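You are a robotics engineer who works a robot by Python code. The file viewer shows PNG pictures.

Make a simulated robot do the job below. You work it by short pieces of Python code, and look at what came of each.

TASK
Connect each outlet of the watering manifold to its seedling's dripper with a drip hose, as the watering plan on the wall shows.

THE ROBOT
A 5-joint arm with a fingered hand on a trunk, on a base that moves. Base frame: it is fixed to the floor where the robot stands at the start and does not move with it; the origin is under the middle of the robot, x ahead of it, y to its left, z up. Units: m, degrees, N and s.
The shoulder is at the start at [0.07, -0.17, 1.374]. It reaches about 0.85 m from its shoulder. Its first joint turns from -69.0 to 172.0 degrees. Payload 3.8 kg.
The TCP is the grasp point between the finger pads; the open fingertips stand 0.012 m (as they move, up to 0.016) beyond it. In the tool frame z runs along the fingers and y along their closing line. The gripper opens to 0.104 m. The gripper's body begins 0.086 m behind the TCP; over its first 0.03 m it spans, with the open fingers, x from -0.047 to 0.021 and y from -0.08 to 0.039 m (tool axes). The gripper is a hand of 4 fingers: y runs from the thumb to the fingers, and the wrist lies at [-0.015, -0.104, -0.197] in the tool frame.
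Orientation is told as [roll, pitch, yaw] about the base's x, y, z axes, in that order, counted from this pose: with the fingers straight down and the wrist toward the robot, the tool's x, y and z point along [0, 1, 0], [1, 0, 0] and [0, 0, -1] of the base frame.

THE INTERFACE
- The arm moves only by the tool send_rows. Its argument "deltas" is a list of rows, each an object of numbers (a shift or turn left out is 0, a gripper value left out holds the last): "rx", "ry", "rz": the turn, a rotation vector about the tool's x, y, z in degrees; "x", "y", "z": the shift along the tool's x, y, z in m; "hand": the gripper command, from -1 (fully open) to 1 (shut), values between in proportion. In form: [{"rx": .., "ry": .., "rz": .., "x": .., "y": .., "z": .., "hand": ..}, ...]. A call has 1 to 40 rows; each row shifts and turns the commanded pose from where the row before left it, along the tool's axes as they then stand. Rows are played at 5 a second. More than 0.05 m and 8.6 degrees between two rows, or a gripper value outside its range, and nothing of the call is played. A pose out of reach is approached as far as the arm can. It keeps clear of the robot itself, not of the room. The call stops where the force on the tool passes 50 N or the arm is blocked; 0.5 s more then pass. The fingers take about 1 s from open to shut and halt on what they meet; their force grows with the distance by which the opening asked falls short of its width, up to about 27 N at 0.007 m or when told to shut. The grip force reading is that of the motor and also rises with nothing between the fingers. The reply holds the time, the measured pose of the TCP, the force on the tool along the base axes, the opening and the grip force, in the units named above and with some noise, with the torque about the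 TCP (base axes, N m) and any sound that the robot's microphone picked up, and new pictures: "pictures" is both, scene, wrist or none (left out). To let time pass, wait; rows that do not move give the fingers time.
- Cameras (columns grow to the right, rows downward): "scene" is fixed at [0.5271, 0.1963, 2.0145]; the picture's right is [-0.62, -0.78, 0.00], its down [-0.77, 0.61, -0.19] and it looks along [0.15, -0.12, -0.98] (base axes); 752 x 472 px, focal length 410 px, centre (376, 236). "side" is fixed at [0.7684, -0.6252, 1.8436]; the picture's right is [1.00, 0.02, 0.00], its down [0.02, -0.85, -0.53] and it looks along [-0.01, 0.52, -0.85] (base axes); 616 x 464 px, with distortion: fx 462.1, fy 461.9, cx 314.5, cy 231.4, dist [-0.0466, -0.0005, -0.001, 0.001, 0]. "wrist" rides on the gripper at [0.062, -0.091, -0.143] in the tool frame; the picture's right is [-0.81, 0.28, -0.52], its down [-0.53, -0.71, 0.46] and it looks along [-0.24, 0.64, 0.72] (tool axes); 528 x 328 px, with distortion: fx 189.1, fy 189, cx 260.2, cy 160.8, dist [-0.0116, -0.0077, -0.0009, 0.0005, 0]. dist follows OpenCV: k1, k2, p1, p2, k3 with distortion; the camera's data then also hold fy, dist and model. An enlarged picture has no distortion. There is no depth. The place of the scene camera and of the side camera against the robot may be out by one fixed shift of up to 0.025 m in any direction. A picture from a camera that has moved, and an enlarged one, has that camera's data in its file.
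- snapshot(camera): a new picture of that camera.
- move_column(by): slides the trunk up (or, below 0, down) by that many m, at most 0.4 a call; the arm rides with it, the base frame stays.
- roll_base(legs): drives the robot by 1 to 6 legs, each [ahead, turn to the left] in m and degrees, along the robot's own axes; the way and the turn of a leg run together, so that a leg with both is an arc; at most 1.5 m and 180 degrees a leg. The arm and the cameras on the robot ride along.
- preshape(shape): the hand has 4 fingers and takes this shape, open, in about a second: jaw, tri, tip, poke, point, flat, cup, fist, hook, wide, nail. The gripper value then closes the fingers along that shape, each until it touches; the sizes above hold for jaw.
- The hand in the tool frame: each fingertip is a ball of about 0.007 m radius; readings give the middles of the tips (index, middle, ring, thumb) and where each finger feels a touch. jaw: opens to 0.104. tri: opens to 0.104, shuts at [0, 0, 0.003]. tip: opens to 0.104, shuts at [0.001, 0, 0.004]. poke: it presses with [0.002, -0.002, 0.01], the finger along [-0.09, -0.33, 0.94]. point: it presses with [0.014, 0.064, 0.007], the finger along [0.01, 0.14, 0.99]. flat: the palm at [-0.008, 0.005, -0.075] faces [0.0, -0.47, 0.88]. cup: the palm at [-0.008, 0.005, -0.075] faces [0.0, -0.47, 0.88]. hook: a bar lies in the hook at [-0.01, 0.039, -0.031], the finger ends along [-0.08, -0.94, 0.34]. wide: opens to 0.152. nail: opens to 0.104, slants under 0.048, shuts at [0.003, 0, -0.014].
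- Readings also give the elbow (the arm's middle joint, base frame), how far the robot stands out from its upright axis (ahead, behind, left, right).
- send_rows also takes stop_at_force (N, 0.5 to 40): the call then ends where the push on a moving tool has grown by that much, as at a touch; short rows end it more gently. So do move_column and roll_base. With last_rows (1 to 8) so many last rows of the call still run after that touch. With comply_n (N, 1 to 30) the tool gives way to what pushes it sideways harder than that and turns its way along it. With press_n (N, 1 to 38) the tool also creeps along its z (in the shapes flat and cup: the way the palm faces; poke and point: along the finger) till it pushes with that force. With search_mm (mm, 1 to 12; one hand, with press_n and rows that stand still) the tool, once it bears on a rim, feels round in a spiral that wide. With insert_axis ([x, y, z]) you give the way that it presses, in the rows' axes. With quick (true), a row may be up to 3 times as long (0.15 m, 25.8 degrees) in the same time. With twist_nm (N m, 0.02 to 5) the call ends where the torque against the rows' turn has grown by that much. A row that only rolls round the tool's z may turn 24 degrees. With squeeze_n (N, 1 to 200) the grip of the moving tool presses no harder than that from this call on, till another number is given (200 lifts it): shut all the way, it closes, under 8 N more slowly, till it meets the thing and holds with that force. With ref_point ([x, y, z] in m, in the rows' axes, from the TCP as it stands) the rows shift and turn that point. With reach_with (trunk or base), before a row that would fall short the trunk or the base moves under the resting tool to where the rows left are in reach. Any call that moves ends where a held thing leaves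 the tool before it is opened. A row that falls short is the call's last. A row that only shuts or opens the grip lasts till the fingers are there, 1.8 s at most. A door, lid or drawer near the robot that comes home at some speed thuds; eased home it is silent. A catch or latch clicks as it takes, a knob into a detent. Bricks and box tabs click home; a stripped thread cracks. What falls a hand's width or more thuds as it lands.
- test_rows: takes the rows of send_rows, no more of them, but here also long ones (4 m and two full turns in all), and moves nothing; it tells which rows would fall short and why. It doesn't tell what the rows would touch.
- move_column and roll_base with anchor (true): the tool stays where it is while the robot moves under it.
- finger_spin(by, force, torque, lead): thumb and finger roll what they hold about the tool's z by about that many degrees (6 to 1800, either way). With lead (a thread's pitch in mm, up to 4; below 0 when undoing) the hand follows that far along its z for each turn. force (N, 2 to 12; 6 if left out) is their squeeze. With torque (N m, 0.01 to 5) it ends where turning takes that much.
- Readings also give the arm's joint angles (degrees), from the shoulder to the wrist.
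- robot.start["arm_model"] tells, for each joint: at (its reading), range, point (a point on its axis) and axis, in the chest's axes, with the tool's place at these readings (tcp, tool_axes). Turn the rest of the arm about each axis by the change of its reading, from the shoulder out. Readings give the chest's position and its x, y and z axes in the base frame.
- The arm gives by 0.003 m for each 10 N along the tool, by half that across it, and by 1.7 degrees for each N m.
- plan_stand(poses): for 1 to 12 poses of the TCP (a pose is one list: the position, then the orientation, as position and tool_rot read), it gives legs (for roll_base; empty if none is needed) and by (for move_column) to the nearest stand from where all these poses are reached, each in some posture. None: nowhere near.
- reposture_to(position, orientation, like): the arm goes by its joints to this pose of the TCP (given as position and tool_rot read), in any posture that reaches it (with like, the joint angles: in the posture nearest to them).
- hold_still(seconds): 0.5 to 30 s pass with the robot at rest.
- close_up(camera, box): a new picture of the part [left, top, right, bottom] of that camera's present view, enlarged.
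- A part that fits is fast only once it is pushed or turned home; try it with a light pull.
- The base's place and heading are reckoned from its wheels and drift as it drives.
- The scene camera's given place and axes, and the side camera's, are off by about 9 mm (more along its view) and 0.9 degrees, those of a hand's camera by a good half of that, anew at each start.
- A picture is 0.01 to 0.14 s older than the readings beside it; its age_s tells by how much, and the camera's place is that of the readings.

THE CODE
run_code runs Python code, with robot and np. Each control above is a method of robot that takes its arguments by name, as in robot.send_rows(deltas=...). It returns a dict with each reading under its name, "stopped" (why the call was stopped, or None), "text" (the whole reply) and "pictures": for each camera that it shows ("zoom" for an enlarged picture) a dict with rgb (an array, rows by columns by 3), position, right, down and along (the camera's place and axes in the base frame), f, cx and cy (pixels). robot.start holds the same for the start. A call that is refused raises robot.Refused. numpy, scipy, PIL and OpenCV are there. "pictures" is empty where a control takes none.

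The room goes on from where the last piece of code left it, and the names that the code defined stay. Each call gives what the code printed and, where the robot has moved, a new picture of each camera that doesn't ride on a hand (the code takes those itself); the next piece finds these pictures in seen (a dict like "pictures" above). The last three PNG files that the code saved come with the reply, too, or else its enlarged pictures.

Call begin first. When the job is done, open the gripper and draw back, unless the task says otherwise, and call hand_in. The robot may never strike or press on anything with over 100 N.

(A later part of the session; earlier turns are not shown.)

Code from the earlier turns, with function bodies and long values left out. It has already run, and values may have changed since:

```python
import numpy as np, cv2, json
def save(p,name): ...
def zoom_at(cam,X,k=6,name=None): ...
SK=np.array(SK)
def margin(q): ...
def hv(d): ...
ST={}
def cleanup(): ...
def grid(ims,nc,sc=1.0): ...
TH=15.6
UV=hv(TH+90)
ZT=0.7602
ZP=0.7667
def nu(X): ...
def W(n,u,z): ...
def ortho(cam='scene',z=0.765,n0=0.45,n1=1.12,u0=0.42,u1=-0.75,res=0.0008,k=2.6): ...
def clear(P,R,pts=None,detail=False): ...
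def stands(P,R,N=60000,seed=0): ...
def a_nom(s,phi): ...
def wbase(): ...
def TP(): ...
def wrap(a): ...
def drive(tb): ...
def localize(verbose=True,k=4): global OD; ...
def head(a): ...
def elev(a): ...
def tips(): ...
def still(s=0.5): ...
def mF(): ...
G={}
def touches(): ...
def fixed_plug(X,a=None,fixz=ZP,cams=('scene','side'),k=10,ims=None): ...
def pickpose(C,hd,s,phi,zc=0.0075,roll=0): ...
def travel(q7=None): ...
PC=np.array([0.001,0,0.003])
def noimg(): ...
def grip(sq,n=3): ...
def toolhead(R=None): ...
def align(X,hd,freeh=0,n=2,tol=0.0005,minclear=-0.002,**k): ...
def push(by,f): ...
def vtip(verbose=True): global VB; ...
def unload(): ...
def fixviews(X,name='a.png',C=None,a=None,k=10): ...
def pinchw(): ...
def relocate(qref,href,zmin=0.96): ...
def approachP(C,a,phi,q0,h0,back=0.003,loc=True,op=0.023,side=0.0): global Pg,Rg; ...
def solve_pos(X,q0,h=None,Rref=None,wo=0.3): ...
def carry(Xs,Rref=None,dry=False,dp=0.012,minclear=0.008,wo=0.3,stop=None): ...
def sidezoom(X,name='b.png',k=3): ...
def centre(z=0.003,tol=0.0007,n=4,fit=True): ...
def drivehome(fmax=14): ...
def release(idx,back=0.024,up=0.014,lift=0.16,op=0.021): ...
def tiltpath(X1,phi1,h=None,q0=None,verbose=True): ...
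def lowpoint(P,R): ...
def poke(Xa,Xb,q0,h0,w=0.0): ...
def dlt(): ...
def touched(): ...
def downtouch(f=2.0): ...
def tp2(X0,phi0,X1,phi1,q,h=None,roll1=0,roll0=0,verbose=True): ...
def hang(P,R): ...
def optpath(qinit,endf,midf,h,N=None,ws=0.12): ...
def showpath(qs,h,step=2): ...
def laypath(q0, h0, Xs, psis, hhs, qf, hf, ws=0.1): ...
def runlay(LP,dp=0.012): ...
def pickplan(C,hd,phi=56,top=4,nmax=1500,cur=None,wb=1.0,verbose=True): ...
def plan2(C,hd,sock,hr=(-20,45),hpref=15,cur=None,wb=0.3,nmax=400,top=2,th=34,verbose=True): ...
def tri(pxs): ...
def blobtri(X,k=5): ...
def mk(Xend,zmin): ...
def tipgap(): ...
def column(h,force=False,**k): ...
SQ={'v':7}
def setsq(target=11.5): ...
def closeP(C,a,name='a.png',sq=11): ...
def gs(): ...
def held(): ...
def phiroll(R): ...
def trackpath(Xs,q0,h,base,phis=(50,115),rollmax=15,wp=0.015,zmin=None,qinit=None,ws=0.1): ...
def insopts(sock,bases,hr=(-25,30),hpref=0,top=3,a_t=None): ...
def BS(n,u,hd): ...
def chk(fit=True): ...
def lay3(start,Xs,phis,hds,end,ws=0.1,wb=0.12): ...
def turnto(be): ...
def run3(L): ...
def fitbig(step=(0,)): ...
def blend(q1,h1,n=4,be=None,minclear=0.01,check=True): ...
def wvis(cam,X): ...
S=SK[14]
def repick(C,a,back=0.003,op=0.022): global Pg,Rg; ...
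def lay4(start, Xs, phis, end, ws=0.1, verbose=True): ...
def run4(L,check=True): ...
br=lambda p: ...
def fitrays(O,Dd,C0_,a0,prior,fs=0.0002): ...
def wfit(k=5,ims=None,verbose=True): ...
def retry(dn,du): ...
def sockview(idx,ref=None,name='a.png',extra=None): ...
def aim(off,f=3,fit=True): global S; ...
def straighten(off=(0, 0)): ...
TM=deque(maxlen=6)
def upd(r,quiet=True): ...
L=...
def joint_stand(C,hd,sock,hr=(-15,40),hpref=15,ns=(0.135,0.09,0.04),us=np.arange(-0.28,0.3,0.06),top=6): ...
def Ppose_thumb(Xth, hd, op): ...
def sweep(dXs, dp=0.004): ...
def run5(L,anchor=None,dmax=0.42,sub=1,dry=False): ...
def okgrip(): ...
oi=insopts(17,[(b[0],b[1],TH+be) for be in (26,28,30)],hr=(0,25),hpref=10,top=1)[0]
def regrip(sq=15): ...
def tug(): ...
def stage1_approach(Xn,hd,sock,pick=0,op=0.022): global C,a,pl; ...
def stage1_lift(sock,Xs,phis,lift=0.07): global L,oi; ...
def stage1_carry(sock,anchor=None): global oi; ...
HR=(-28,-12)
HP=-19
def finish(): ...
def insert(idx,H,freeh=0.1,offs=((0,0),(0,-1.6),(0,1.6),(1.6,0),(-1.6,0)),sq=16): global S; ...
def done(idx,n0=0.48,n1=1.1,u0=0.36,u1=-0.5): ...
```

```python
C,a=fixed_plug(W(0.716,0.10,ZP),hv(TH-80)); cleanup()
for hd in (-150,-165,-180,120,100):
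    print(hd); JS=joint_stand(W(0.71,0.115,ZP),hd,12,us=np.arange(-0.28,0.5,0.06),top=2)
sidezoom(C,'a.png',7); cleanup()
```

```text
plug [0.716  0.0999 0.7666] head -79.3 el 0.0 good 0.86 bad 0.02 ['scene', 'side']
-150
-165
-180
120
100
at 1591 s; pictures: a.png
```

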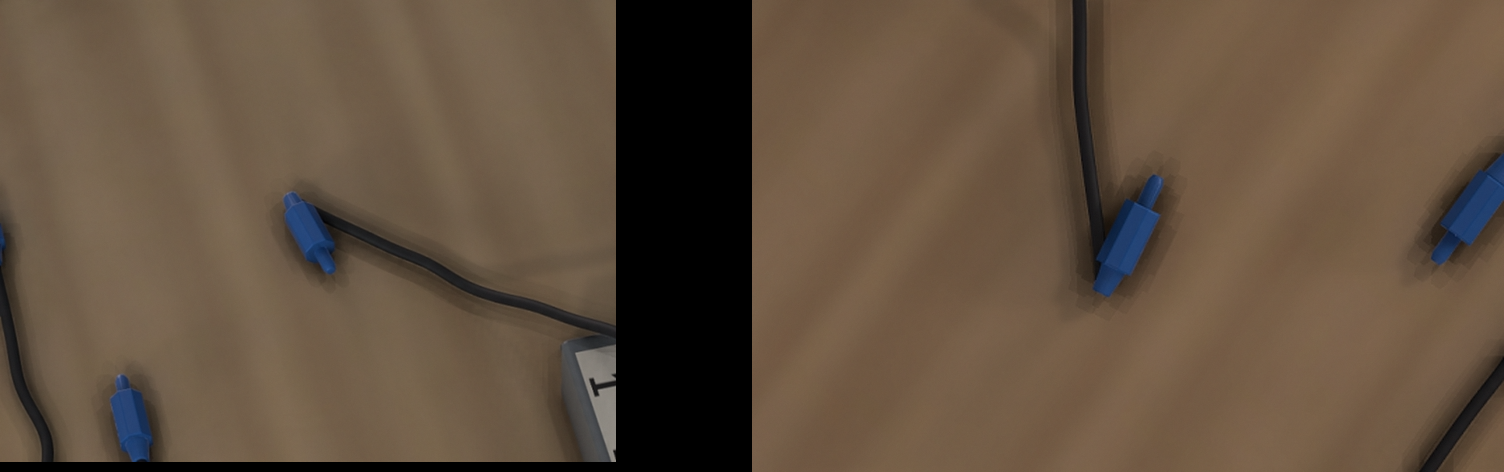

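```python
for hd in (-120,-130,-140,-150,60,80,90):
    P,R=pickpose(W(0.70,0.105,ZP),TH+hd,-1,56); S_=stands(P,R)
    print(hd,len(S_),round(clear(P,R),3),(S_[:,:2]@UV[:2]).min() if len(S_) else None)
    JS=joint_stand(W(0.70,0.105,ZP),hd,12,us=np.arange(-0.28,0.5,0.04),ns=(0.135,0.1,0.06,0.02),top=2)
noimg()
```

```text
-120 298 0.006 0.06463150344854487
cost 1.65 n,u 0.020 0.12 pick hd 81 h 1.24 q [ 13.  51.  26. -92.  54.] | hd 46 H 16 h 0.99 q [ 54.  59.  39. -67.  92.]
cost 1.66 n,u 0.060 0.08 pick hd 84 h 1.27 q [ 12.  47.  27. -94.  59.] | hd 46 H 13 h 1.15 q [ 30.  52.  48. -63. 114.]
-130 132 0.006 0.16846638121630964
cost 1.72 n,u 0.060 0.20 pick hd 73 h 1.26 q [ 12.  49.  27. -94.  57.] | hd 32 H 17 h 0.99 q [ 55.  49.  47. -68.  85.]
cost 1.82 n,u 0.060 0.24 pick hd 71 h 1.26 q [ 10.  48.  29. -93.  57.] | hd 32 H 15 h 0.99 q [ 58.  51.  40. -64.  83.]
-140 49 0.006 0.2703728651063548
cost 1.95 n,u 0.100 0.28 pick hd 64 h 1.30 q [ 10.  44.  27. -93.  62.] | hd 25 H 12 h 0.99 q [ 54.  48.  50. -70.  85.]
cost 1.96 n,u 0.100 0.32 pick hd 62 h 1.29 q [  9.  46.  27. -91.  60.] | hd 25 H 10 h 0.99 q [ 58.  50.  42. -64.  82.]
-150 10 0.006 0.39468155701657587
cost 2.15 n,u 0.135 0.40 pick hd 54 h 1.27 q [ 12.  47.  27. -94.  59.] | hd 25 H 1 h 0.99 q [ 57.  55.  38. -64.  87.]
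60 1562 0.006 -0.3183430267873444
cost 0.85 n,u 0.135 0.20 pick hd 25 h 0.97 q [-33. 107.  92.  63.  -4.] | hd 25 H 15 h 1.11 q [ 33.  42.  67. -70.  98.]
cost 0.85 n,u 0.100 0.08 pick hd 39 h 1.02 q [-34. 100.  92.  52.  -3.] | hd 39 H 15 h 1.11 q [ 28.  48.  68. -76. 110.]
80 918 0.006 -0.31974593881688973
cost 0.81 n,u 0.135 0.00 pick hd 45 h 0.97 q [-33. 107.  92.  63.  -4.] | hd 46 H 14 h 1.15 q [ 15.  50.  78. -84. 125.]
cost 0.82 n,u 0.100 -0.20 pick hd 67 h 0.97 q [-29. 101.  82.  57.   5.] | hd 67 H 15 h 1.15 q [ 20.  54.  62. -85. 133.]
90 559 -0.009 -0.3189067410610226
at 1591 s; pictures: z.png
```

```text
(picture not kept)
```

```python
JS=joint_stand(W(0.70,0.105,ZP),-132,12,us=np.arange(0.1,0.4,0.03),ns=(0.1,0.08,0.06,0.04),top=3); pl=JS[0]
travel(); drive(pl['base']); TM.clear()
K=C-a*0.022
def Ppose_index(Xi,hd,op):
    return Xi-hv(TH+hd+90)*(op/2+0.007),hv(TH+hd)
Xi=K+a*0.040+hv(TH+head(a)+90)*0.0135; Cq,aq=Ppose_index(Xi,-124,0.06)
approachP(Cq,aq,56,pl['q'],pl['h'],back=0.0,op=0.06,loc=True)
P,R=TP(); print(nu(Xi),[nu(P+R@t) for t in tips()]); fixviews(C,'a.png',C,a); cleanup()
```

```text
cost 1.69 n,u 0.060 0.22 pick hd 71 h 1.25 q [ 13.  49.  26. -94.  56.] | hd 32 H 16 h 0.99 q [ 57.  50.  43. -66.  84.]
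cost 1.84 n,u 0.080 0.19 pick hd 72 h 1.30 q [ 10.  44.  27. -93.  62.] | hd 32 H 13 h 0.99 q [ 49.  50.  57. -76.  91.]
cost 1.87 n,u 0.080 0.25 pick hd 70 h 1.29 q [  9.  46.  27. -91.  60.] | hd 32 H 9 h 0.99 q [ 52.  53.  48. -71.  91.]
legs [[0.0, 56.206], [0.147, 0.0], [0.0, -23.621]]
pick q [  3.  46.  41. -95.  59.] h 1.283 rot err (tool) [-0. -0.  0.] clear (np.float64(0.006270527361543996), (np.int64(0), np.int64(0)))
look [ -4.  53.  39. -58.  62.] 8
low path 0.11705784497833725 0.9203094068965472
loc 8 of 8 shift [-0.0008 -0.0019  0.5424] rms 0.35 pose fix [-0.0004 -0.0008 -0.273 ] [-0.0498  0.0157 -0.0013] OD [-0.0007  0.0002  1.7769]
over: err [-0.6 -0.2 13.2] rot [ 0.1  0.1 -0.2] F [0.2 0.  0. ]
[0.7326 0.0848 0.7666] [array([0.7308, 0.0839, 0.7811]), array([0.6699, 0.1259, 0.7823])]
at 1620 s; pictures: scene, side, a.png
```

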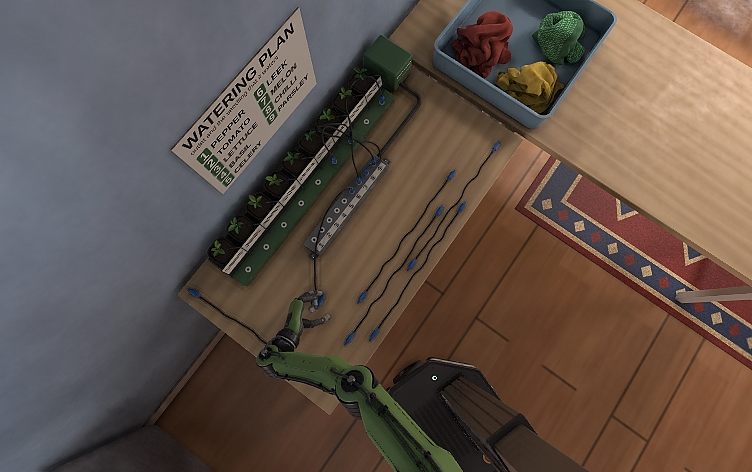

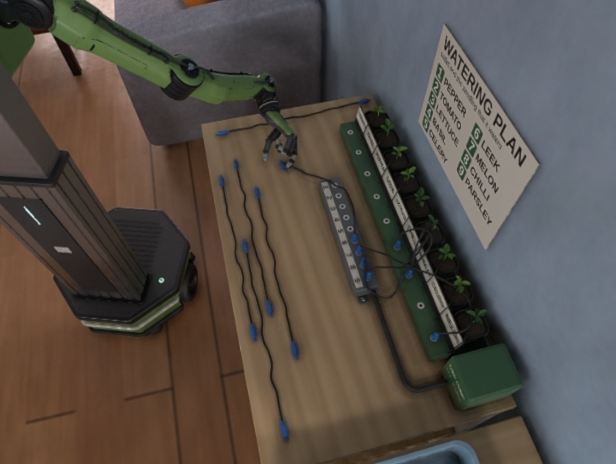

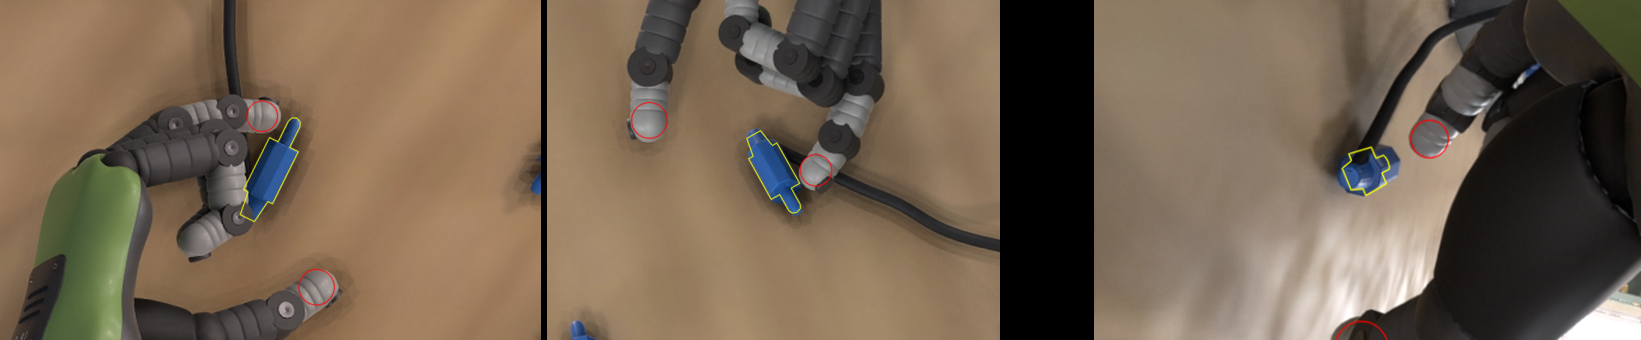

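```python
def swing(fi,target,tol=5,nmax=10,along=0.036):
    # fi: 0 index (turns it clockwise), 1 thumb (anticlockwise)
    global C,a
    sg=-1 if fi==0 else 1
    for i in range(nmax):
        rem=sg*wrap(target-head(a))
        if rem<tol: break
        K=C-a*0.022; step=min(rem*0.6,16); a1=hv(TH+head(a)+sg*step)
        X=K+a1*along-hv(TH+head(a1)+sg*90)*0.0118
        P,R=TP(); T=P+R@tips()[fi]; d=(X-T)*[1,1,0]; d[2]=ZT+0.0092-pinchw()[2]
        sweep([d]); r=fixed_plug(C+hv(TH+head(a)+sg*90)*0.003,a1)
        if r is None: break
        C,a=r
upd(robot.move_column(by=float(ZT+0.0095-pinchw()[2]),stop_at_force=2)); still(); touches(); print(nu(pinchw()),mF())
swing(0,-132); upd(robot.move_column(by=0.02)); still()
C,a=fixed_plug(C,a); fixviews(C,'a.png',C,a); cleanup()
```

```text
[0.7019 0.1042 0.7681] [0.07 0.1  0.17]
attitude err [-0.3 -1.1  0.6] low point 1.5
plug [0.7102 0.1036 0.7666] head -90.9 el -0.3 good 0.79 bad 0.00 ['scene', 'side']
attitude err [-0.2 -0.4  0.2] low point 1.5
plug [0.705  0.1093 0.7665] head -102.4 el -0.3 good 0.74 bad 0.00 ['scene', 'side']
attitude err [-0.2 -0.5  0.3] low point 1.5
plug [0.7003 0.1154 0.7666] head -116.1 el -0.6 good 0.67 bad 0.00 ['scene', 'side']
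attitude err [ 0.2  0.4 -0.2] low point 1.5
plug [0.6988 0.1217 0.7665] head -123.3 el -0.7 good 0.61 bad 0.00 ['scene', 'side']
attitude err [ 0.2  0.3 -0.2] low point 1.5
plug [0.697  0.1261 0.7665] head -135.2 el -0.6 good 0.65 bad 0.00 ['scene', 'side']
plug [0.697  0.1262 0.7664] head -135.1 el -0.9 good 0.75 bad 0.00 ['scene', 'side']
at 1632 s; pictures: scene, side, a.png
```

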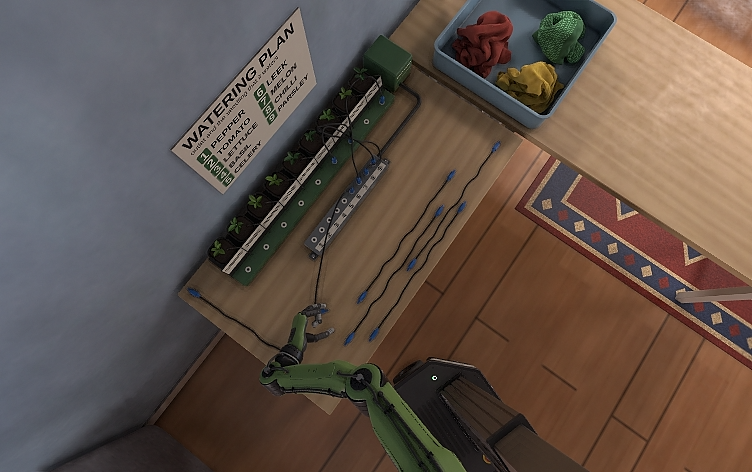

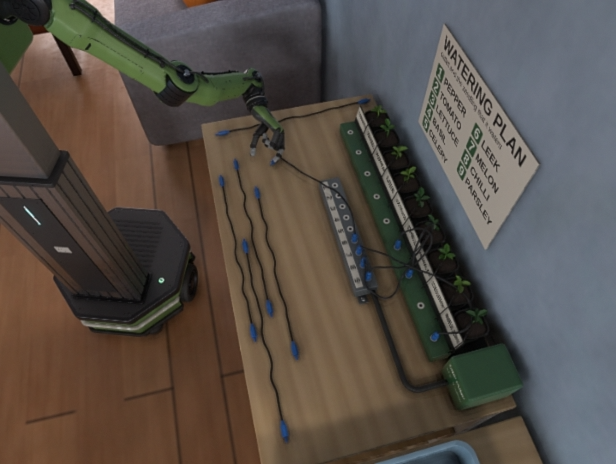

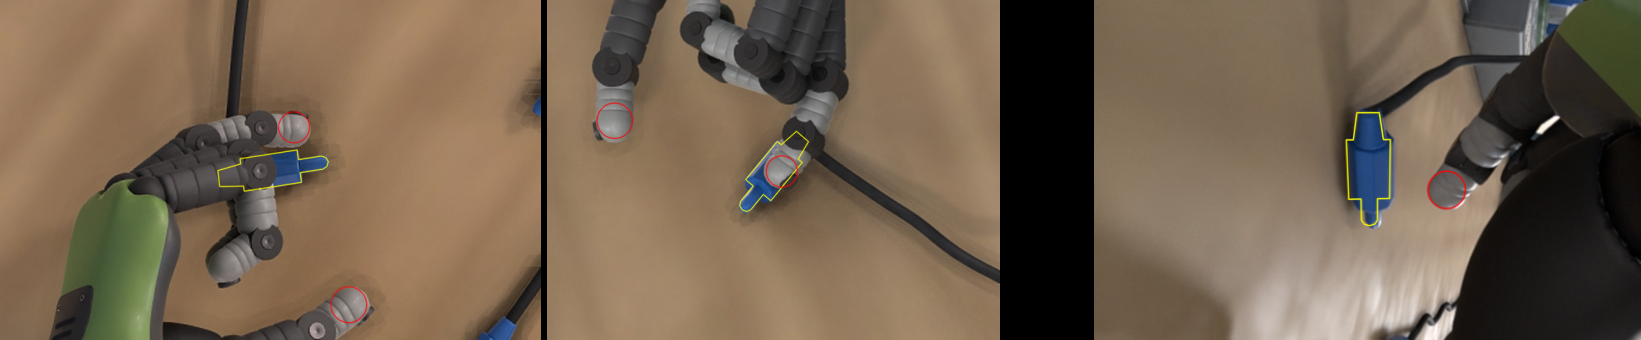

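```python
def repick2(C,a,back=0.003):
    # as repick, also trying small turns of the base
    Pg,Rg=pickpose(C-a*back,TH+head(a),-1,56,zc=0.0075); b=wbase(); S_=stands(Pg,Rg,N=150000)
    b_=repick(C,a,back)
    if b_[3]<2 and margin(b_[1])>6: return None,b_[1],b_[2]
    d=np.hypot(S_[:,0]-b[0],S_[:,1]-b[1])*3+np.abs(S_[:,2]-b[2])/100; c=S_[np.argmin(d)]; print('nearest stand',nu([c[0],c[1],0]),c[2]-TH,c[3:].round(2))
    return tuple(c[:3]),c[4:],c[3]
nb,q_,h_=repick2(C,a,0.001)
column(ST['h']+0.08)
if nb is not None: travel(); drive(nb)
TM.clear(); approachP(C,a,56,q_,h_,back=0.001,op=0.021,loc=nb is not None); fixviews(C,'a.png',C,a); cleanup()
```

```text
(np.float64(0.7651135325818608), array([ 13.5229,  46.8024,  29.2508, -99.314 ,  59.6922]), np.float64(1.2594755127911548), np.float64(0.0006417227446168059))
pick q [ 14.  47.  29. -99.  60.] h 1.259 rot err (tool) [-0. -0.  0.] clear (np.float64(0.00628602683459468), (np.int64(0), np.int64(0)))
over: err [-0.6  0.  15.6] rot [-0.  -0.   0.1] F [ 0.2 -0.1 -0.3]
at 1644 s; pictures: scene, side, a.png
```

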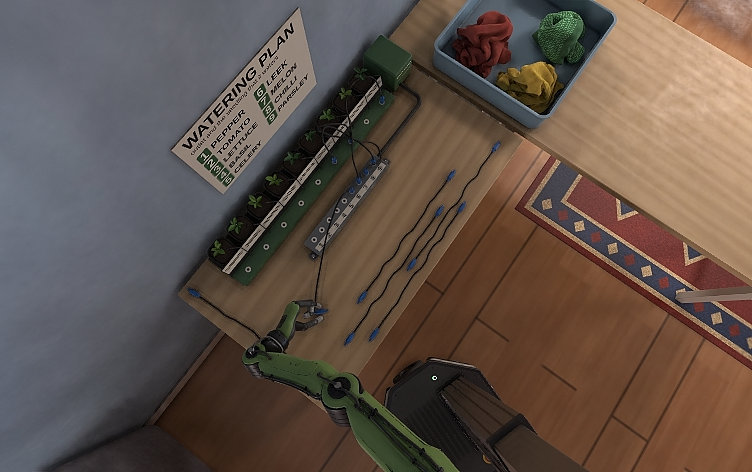

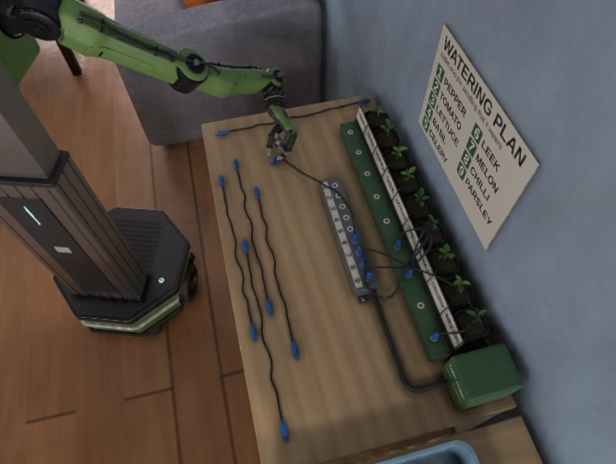

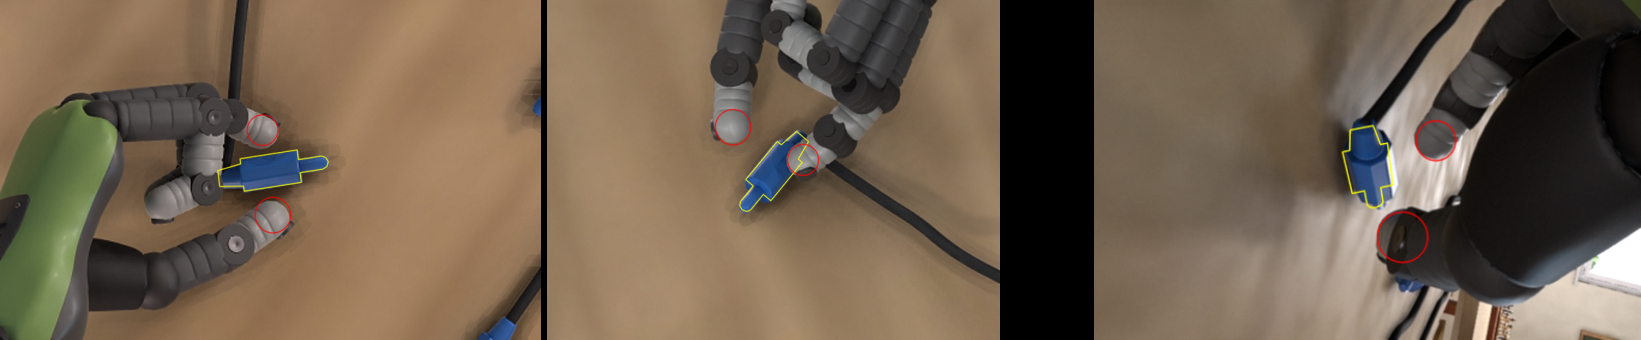

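```python
def stage2_lift(sock,Xs,phis,hds,bes,hr=(-10,30),hp=10):
    global L,oi,HR,HP
    HR,HP=hr,hp
    ok=closeP(C,a); print(ok,gs())
    if not ok: return False
    h0=ST['h']; column(h0+0.05); still(0.5); chk(); b=wbase()
    oi=insopts(sock,[(b[0],b[1],TH+be) for be in bes],hr=hr,hpref=hp,top=3)[0]
    L=lay3((ST['q'],ST['h'],b[2]-TH),Xs,phis,hds,(oi['q2'],oi['h2']+0.05,oi['base'][2]-TH)); cleanup(); return True
stage2_lift(12,[W(0.72,0.08,0.92),W(0.76,0.02,1.0),W(0.82,-0.04,1.0),W(0.89,-0.085,0.94)],[48,35,12,-15],[-140,-150,-160,-168],range(22,55,3))
```

```text
down: pinch h 7.2 F [-0.1  0.1  0.5] stop
touch [None, None, None, ([3.1, -22.0, 11.8], 'z 0.5')]
touch [([1.0, 8.5, 5.3], 'z 6.2'), None, None, ([-0.8, -6.1, 3.4], 'z 8.6')]
g 5.3 F [-0.14 -0.01  0.87]
hand c [0.1 1.2 4.9] ay 0.019 theta -34.7 good 0.40 bad 0.00 | el 1.0 head -134 | g 5.3 delta idx -0.8 th 1.4 along -1.3
hand c [0.2 0.8 4.6] ay 0.012 theta -36.7 good 0.41 bad 0.00 | el 3.0 head -134 | g 6.3 delta idx -0.9 th 1.1 along -0.9
squeeze asked 14.5 got 11.8 w 10.0 tips dx 1.8 dz 1.4
hand c [0.6 1.3 4.5] ay 0.010 theta -35.5 good 0.41 bad 0.00 | el 1.8 head -135 | g 11.8 delta idx -0.9 th 1.4 along -1.1
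touch [([1.5, 7.7, 4.2], 'z 11.1'), None, None, ([0.2, -5.0, 3.0], 'z 12.7')]
delta 0.3
True tips d [ 1.8 22.5  1.4] w 10.0 g 11.8
hand c [-1.3  1.8  0.2] ay 0.006 theta -67.2 good 0.21 bad 0.10 | el 33.4 head -135 | g 11.6 delta idx -4.9 th -2.9 along -0.9
tips d [ 1.8 22.5  1.4] w 10.0 g 11.6 [0.696 0.127 0.822]
   cost 1.32 base n,u [0.06 0.22] hd 46 | H -9 h 0.97 q [ 10.  73.  62. -70. 158.] cond 0.31 clear 0.001
   cost 1.37 base n,u [0.06 0.22] hd 46 | H -6 h 1.00 q [  5.  72.  62. -65. 162.] cond 0.27 clear 0.001
[  13.   49.   36. -100.   68.] h 1.40 beta 65 X [0.721 0.081 0.923] phi 47 roll 7 plug head -144 el 24 clear 0.156
[ 12.  53.  41. -98.  80.] h 1.44 beta 60 X [0.761 0.021 1.002] phi 32 roll 15 plug head -153 el 9 clear 0.195
[ 11.  58.  48. -91.  98.] h 1.39 beta 54 X [ 0.819 -0.039  1.002] phi 6 roll 22 plug head -157 el -15 clear 0.174
[  9.  65.  55. -80. 123.] h 1.24 beta 50 X [ 0.888 -0.084  0.942] phi -29 roll 20 plug head -155 el -48 clear 0.106
[ 10.  73.  62. -70. 158.] h 1.02 beta 46 X [ 0.941 -0.102  0.859] phi -67 roll -0 plug head -14 el -90 clear 0.028
at 1653 s; pictures: scene, side, a.png
```

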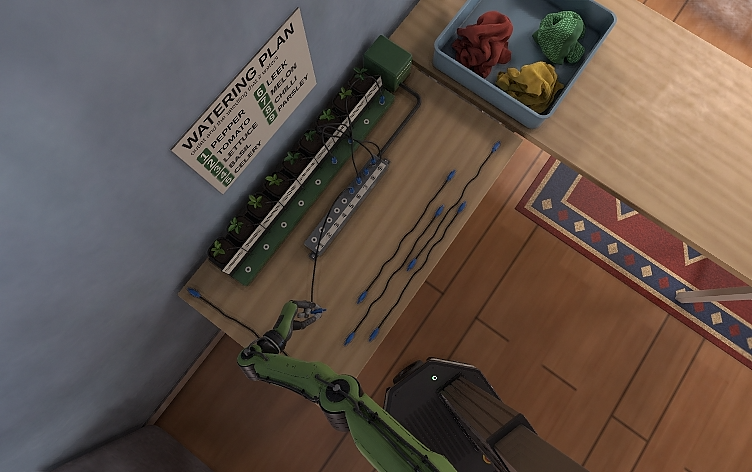

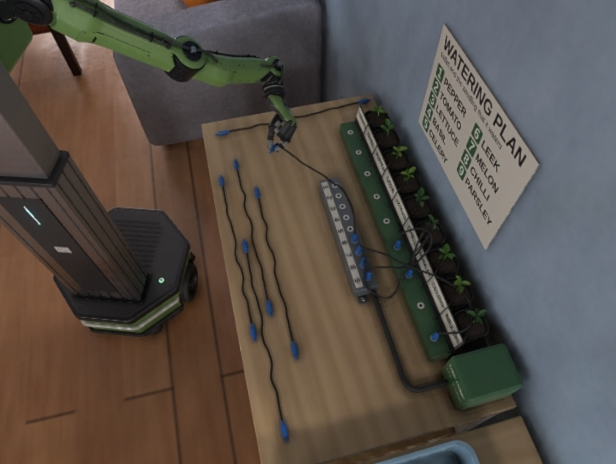

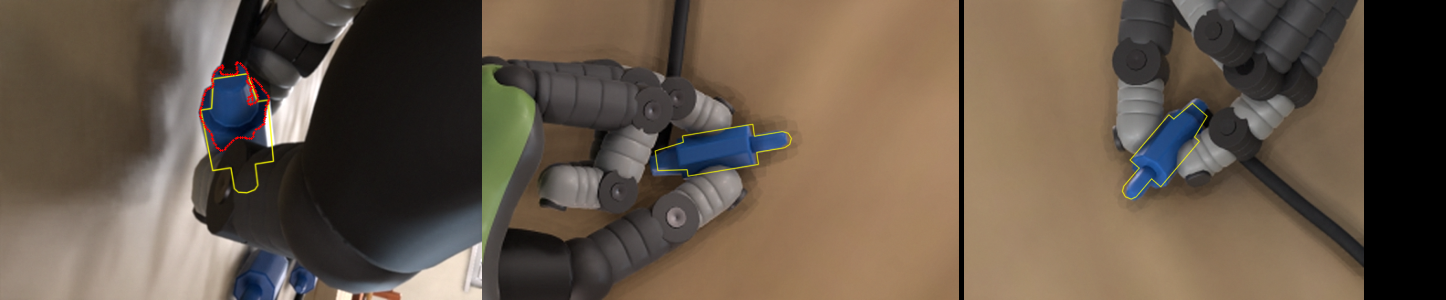

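```python
import inspect
G['a']=a_nom(-1,55); G['c']=PC+G['a']*0.0015
ims=[]; wfit(ims=ims); print(gs())
P,R=TP()
Cw=P+R@G['c']; aw=R@G['a']
fixviews(Cw,'a.png',Cw,aw)
save(cv2.resize(np.clip(ims[0]*1.2,0,255).astype(np.uint8),None,fx=1.4,fy=1.4),'b.png')
```

```text
hand c [-1.3  1.8  0.4] ay 0.009 theta -61.6 good 0.30 bad 0.12 | el 27.8 head -135 | g 11.6 delta idx -4.9 th -2.8 along -0.6
tips d [ 1.8 22.5  1.4] w 10.0 g 11.6
at 1653 s; pictures: a.png, b.png
```

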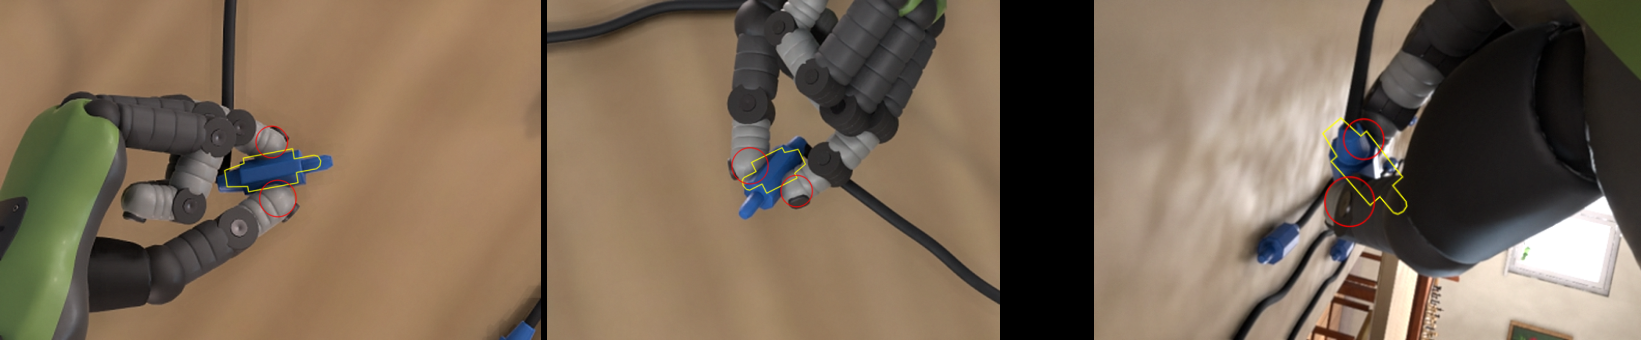

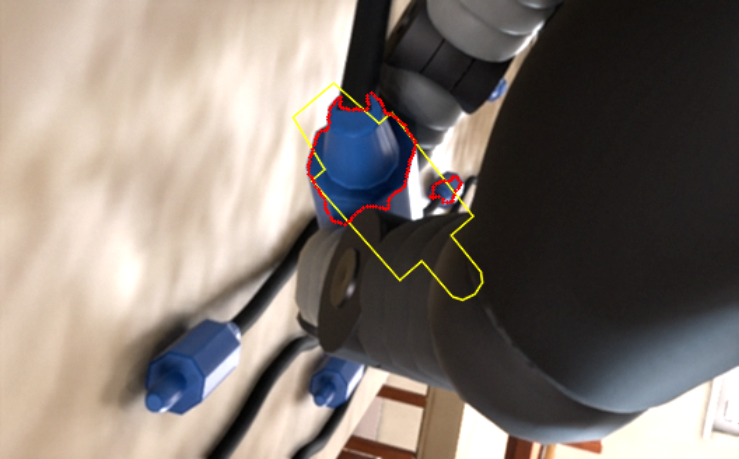

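```python
G['a']=a_nom(-1,54.5); G['c']=np.array([0.6,1.3,4.5])*1e-3
P,R=TP(); Cw=P+R@G['c']; aw=R@G['a']; print(elev(aw),head(aw))
fixviews(Cw,'a.png',Cw,aw)
b=wbase()
oi=insopts(12,[(b[0],b[1],TH+be) for be in range(22,55,3)],hr=(-10,30),hpref=10)[0]
L=lay3((ST['q'],ST['h'],b[2]-TH),[W(.72,.08,.92),W(.76,.02,1.0),W(.82,-.04,1.0),W(.89,-.085,.94)],[48,35,12,-15],[-140,-150,-160,-168],(oi['q2'],oi['h2']+0.05,oi['base'][2]-TH))
run5(L,5,dry=True)
save(ortho(n0=0.48,n1=1.1,u0=0.36,u1=-0.5,res=0.0006,k=3.5),'b.png'); cleanup()
```

```text
1.6999766899800872 -135.0319760786136
   cost 0.77 base n,u [0.06 0.22] hd 37 | H 10 h 0.97 q [ 55.  57.  45. -71.  89.] cond 0.19 clear 0.018
   cost 0.77 base n,u [0.06 0.22] hd 37 | H 10 h 1.00 q [ 51.  56.  43. -69.  93.] cond 0.19 clear 0.018
   cost 0.80 base n,u [0.06 0.22] hd 37 | H 9 h 1.03 q [ 49.  55.  41. -65.  95.] cond 0.19 clear 0.018
[  19.   50.   31. -102.   61.] h 1.38 beta 64 X [0.722 0.081 0.923] phi 49 roll 1 plug head -144 el -6 clear 0.153
[  27.   54.   33. -101.   65.] h 1.40 beta 56 X [0.761 0.02  1.003] phi 36 roll 2 plug head -154 el -18 clear 0.182
[ 37.  58.  37. -95.  72.] h 1.33 beta 49 X [ 0.821 -0.04   1.003] phi 15 roll 3 plug head -160 el -39 clear 0.166
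[ 47.  59.  41. -84.  81.] h 1.19 beta 43 X [ 0.889 -0.085  0.943] phi -11 roll 3 plug head -163 el -66 clear 0.097
[ 55.  57.  45. -71.  89.] h 1.02 beta 37 X [ 0.942 -0.102  0.86 ] phi -36 roll 0 plug head -29 el -90 clear 0.018
1 [((2, 0, 1), np.float64(0.344), np.float64(0.061))]
1 [((2, 0, 1), np.float64(0.313), np.float64(0.146))]
1 [((2, 1, 0), np.float64(0.262), np.float64(0.149))]
1 [((1, 2, 0), np.float64(0.199), np.float64(0.068))]
1 [((2, 0, 1), np.float64(0.271), np.float64(0.018))]
at 1653 s; pictures: a.png, b.png
```

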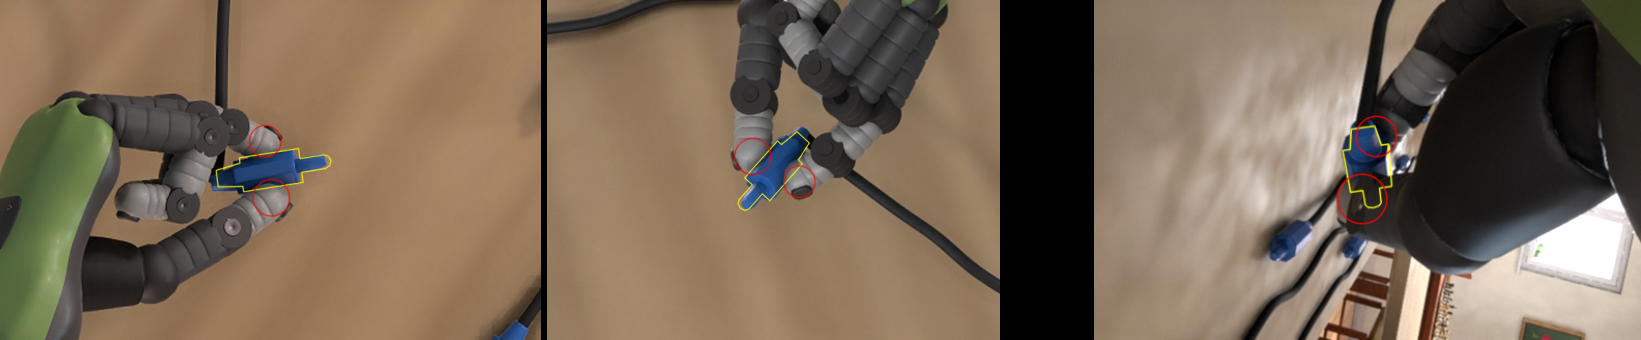

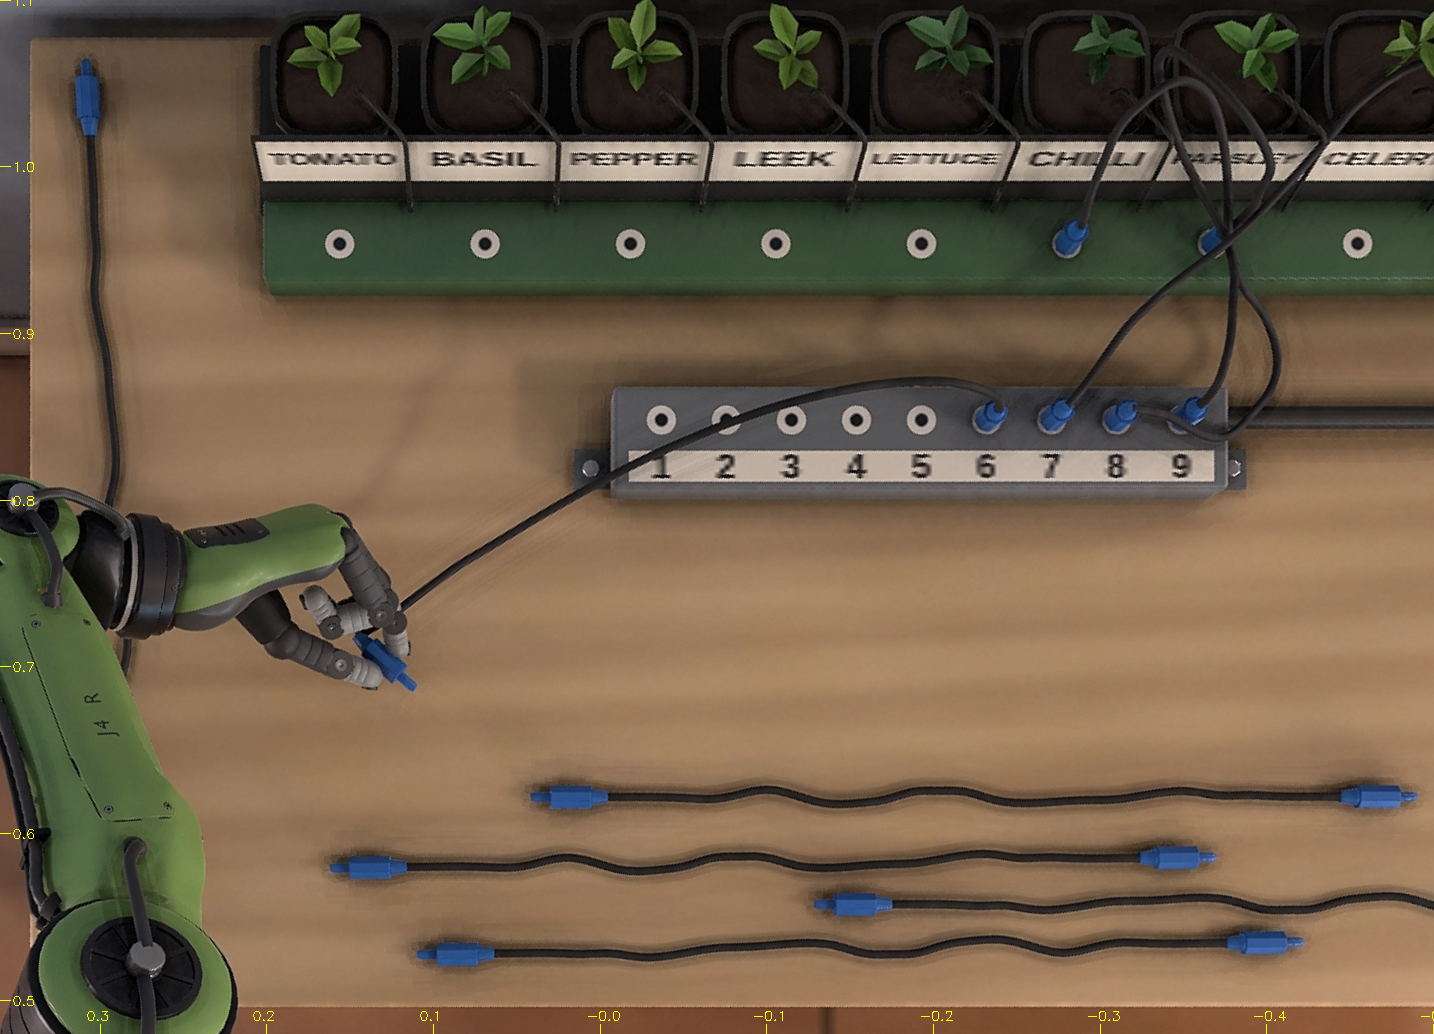

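```python
G0=(G['c'].copy(),G['a'].copy())
run5(L[:2],5); still(0.5)
G['c'],G['a']=G0[0].copy(),G0[1].copy()
ims=[]; wfit(ims=ims); print(gs())
P,R=TP(); Cw=P+R@G['c']; aw=R@G['a']
fixviews(Cw,'a.png',Cw,aw)
save(cv2.resize(np.clip(ims[0]*1.2,0,255).astype(np.uint8),None,fx=1.4,fy=1.4),'b.png'); cleanup()
```

```text
tips d [ 1.8 22.5  1.4] w 10.0 g 11.6 [0.721 0.081 0.919]
tips d [ 1.8 22.5  1.4] w 10.0 g 11.6 [0.761 0.021 0.997]
hand c [1.9 1.4 3.5] ay 0.013 theta -34.7 good 0.25 bad 0.10 | el -18.9 head -153 | g 11.5 delta idx -0.4 th 1.9 along 0.5
tips d [ 1.8 22.5  1.4] w 10.0 g 11.5
at 1662 s; pictures: scene, side, a.png, b.png
```

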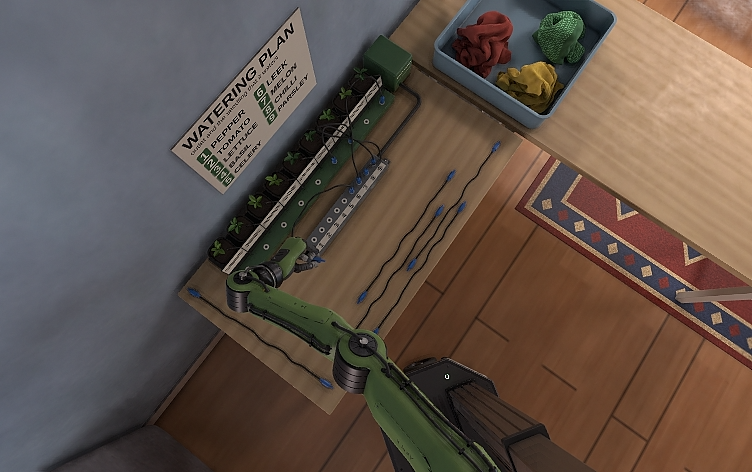

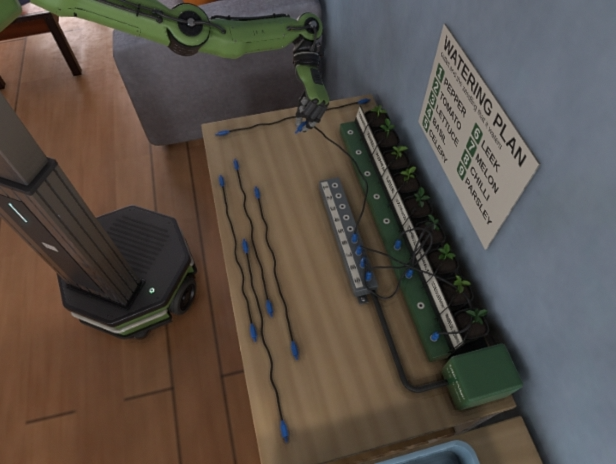

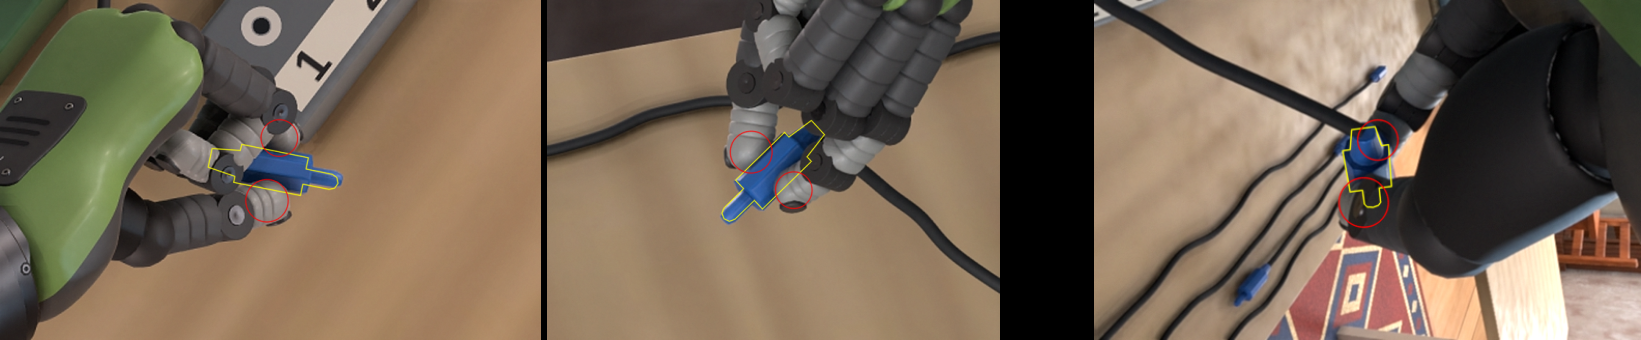

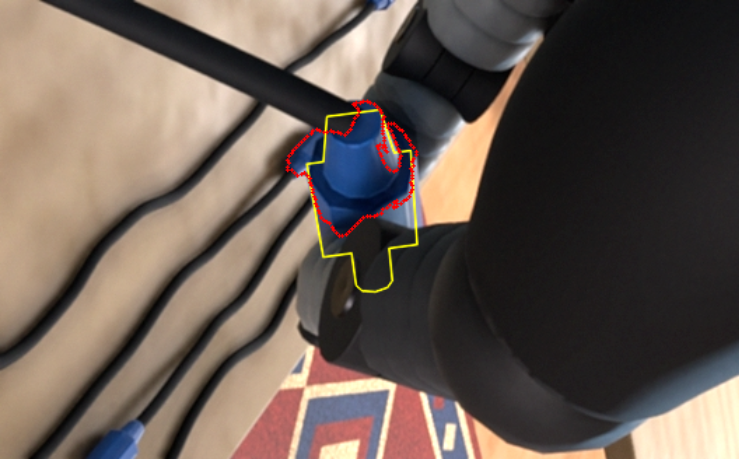

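```python
G['c'],G['a']=G0[0].copy(),G0[1].copy()
L=L[2:]
HR,HP=(-10,30),10
stage1_carry(12,anchor=5)
```

```text
tips d [ 1.9 23.5  2.1] w 10.3 g 12.1 [ 0.822 -0.039  1.001]
hand c [1.2 1.5 3.8] ay 0.034 theta -32.0 good 0.56 bad 0.00 | el -42.5 head -157 | g 12.1 delta idx -0.8 th 1.9 along -0.5
tips d [ 1.9 23.5  2.1] w 9.6 g 11.7 [ 0.892 -0.083  0.939]
hand c [0.5 1.5 3.9] ay 0.020 theta -36.7 good 0.55 bad 0.00 | el -64.6 head -160 | g 11.3 delta idx -1.3 th 1.5 along -0.8
   cost 0.74 base n,u [0.061 0.221] hd 37 | H 10 h 0.97 q [ 54.  57.  45. -72.  92.] cond 0.20 clear 0.017
   cost 0.77 base n,u [0.061 0.221] hd 37 | H 9 h 1.00 q [ 51.  56.  44. -69.  95.] cond 0.20 clear 0.017
tips d [ 1.9 23.5  2.1] w 9.6 g 11.5 [ 0.944 -0.103  0.854]
hand c [1.4 1.4 3.6] ay 0.029 theta -35.1 good 0.47 bad 0.00 | el -88.4 head -16 | g 11.7 delta idx -0.8 th 2.0 along -0.1
loc 3 of 3 shift [ 0.0002  0.0007 -0.3351] rms 0.15 pose fix [ 0.0001  0.0003 -0.0525] [-0.0046  0.0009  0.0008] OD [-0.0018  0.0009  1.4419]
hand c [1.1 1.4 3.7] ay 0.019 theta -35.6 good 0.40 bad 0.00 | el -89.1 head 3 | g 11.7 delta idx -0.9 th 1.9 along -0.4
at 1680 s; pictures: scene, side, a.png
```

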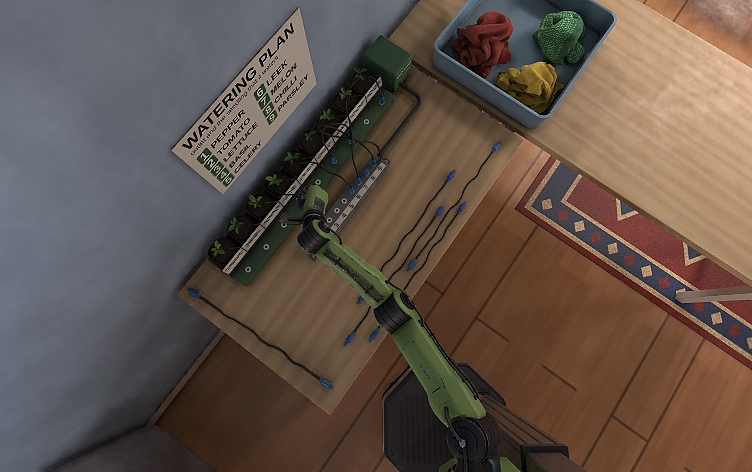

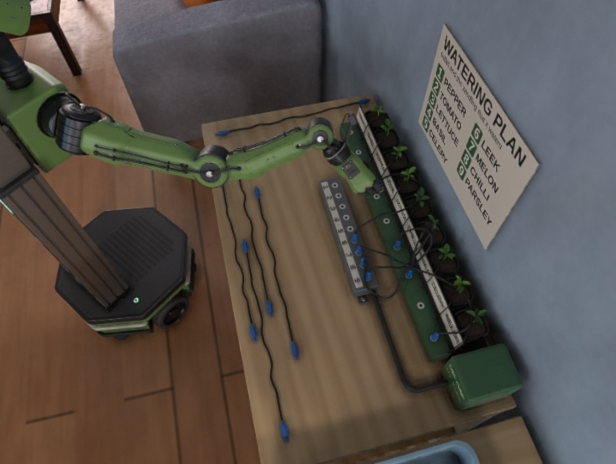

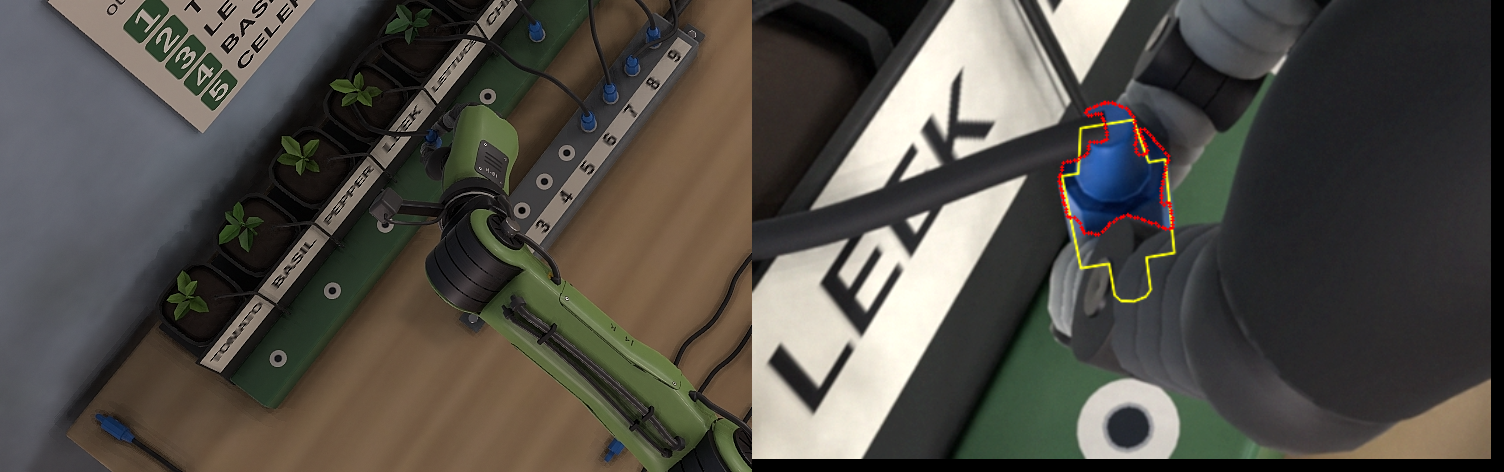

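```python
ok=insert(12,oi['hd2']); print(ok)
ims=[]; wfit(ims=ims)
save(grid([zoom_at('side',SK[12],8),cv2.resize(np.clip(ims[0]*1.4,0,255).astype(np.uint8),None,fx=1.4,fy=1.4)],2),'a.png'); cleanup()
```

```text
hand c [1.3 1.4 3.7] ay 0.027 theta -35.2 good 0.46 bad 0.00 | el -88.6 head -14 | g 11.7 delta idx -0.8 th 2.0 along -0.2
tip err [ 0.5 -1.7 -2.2] tilt 0.1 H 11 q [ 53.3  55.2  42.5 -69.6  92.2] h 1.0339 F [-0.26  0.11  0.06]
hand c [1.1 1.1 4. ] ay 0.027 theta -34.8 good 0.40 bad 0.00 | el -89.7 head -4 | g 12.9 delta idx -0.4 th 0.6 along -0.5
hand c [1.3 1.1 3.8] ay 0.035 theta -34.5 good 0.44 bad 0.00 | el -89.2 head -29 | g 13.3 delta idx -0.4 th 0.7 along -0.2
vtip lat [ 0.8 -1.1] depth -22.5 (rings)
vtip lat [0.4 0.6] depth -3.0 (rings)
vtip lat [-0.5 -0.3] depth -2.9 (rings)
push free  Fz 2.0 depth 4.1 lat [-1.1  2.2] F nu [-2.4  2.2  1. ] w 8.1 g 16.4 
hand c [-0.7  1.2  4. ] ay 0.113 theta -27.9 good 0.44 bad 0.00 | el -82.2 head -27 | g 16.4 delta idx -9.0 th 6.7 along -3.3
vtip lat [ 1.7 -1.9] depth 4.2 (rings)
tips d [15.8  8.8  3.9] w 8.1 g 16.4
vtip lat [ 1.2 -1.7] depth 2.3 (rings)
recentre [ 1.1 -0.9 -0. ]
hand c [-2.6 -0.8  2.6] ay 0.011 theta -15.0 good 0.39 bad 0.00 | el -70.4 head 13 | g 14.9 delta idx -3.5 th -2.7 along -1.4
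vtip lat [4.1 2. ] depth 2.0 (rings)
tips d [ 0.6 21.1  1. ] w 12.6 g 14.9
push free  Fz 2.3 depth 8.7 lat [4.3 0.9] F nu [-0.7 -0.1  2.6] w 12.7 g 15.3 
hand c [-1.7 -0.6  0.5] ay 0.029 theta -19.3 good 0.48 bad 0.00 | el -74.6 head 10 | g 15.3 delta idx -2.8 th -3.4 along 1.0
vtip lat [2.1 0.8] depth 7.1 (rings)
touch [([0.1, 6.1, 3.3], 'z 50.6'), None, None, ([1.2, -7.9, 1.6], 'z 53.0')]
snapped False tips d [-0.9 21.8  1. ] w 12.7 g 15.3
False
hand c [-1.4 -0.8 -0.2] ay 0.048 theta -19.5 good 0.48 bad 0.00 | el -74.7 head 6 | g 15.3 delta idx -2.8 th -3.4 along 1.7
at 1703 s; pictures: scene, side, a.png
```

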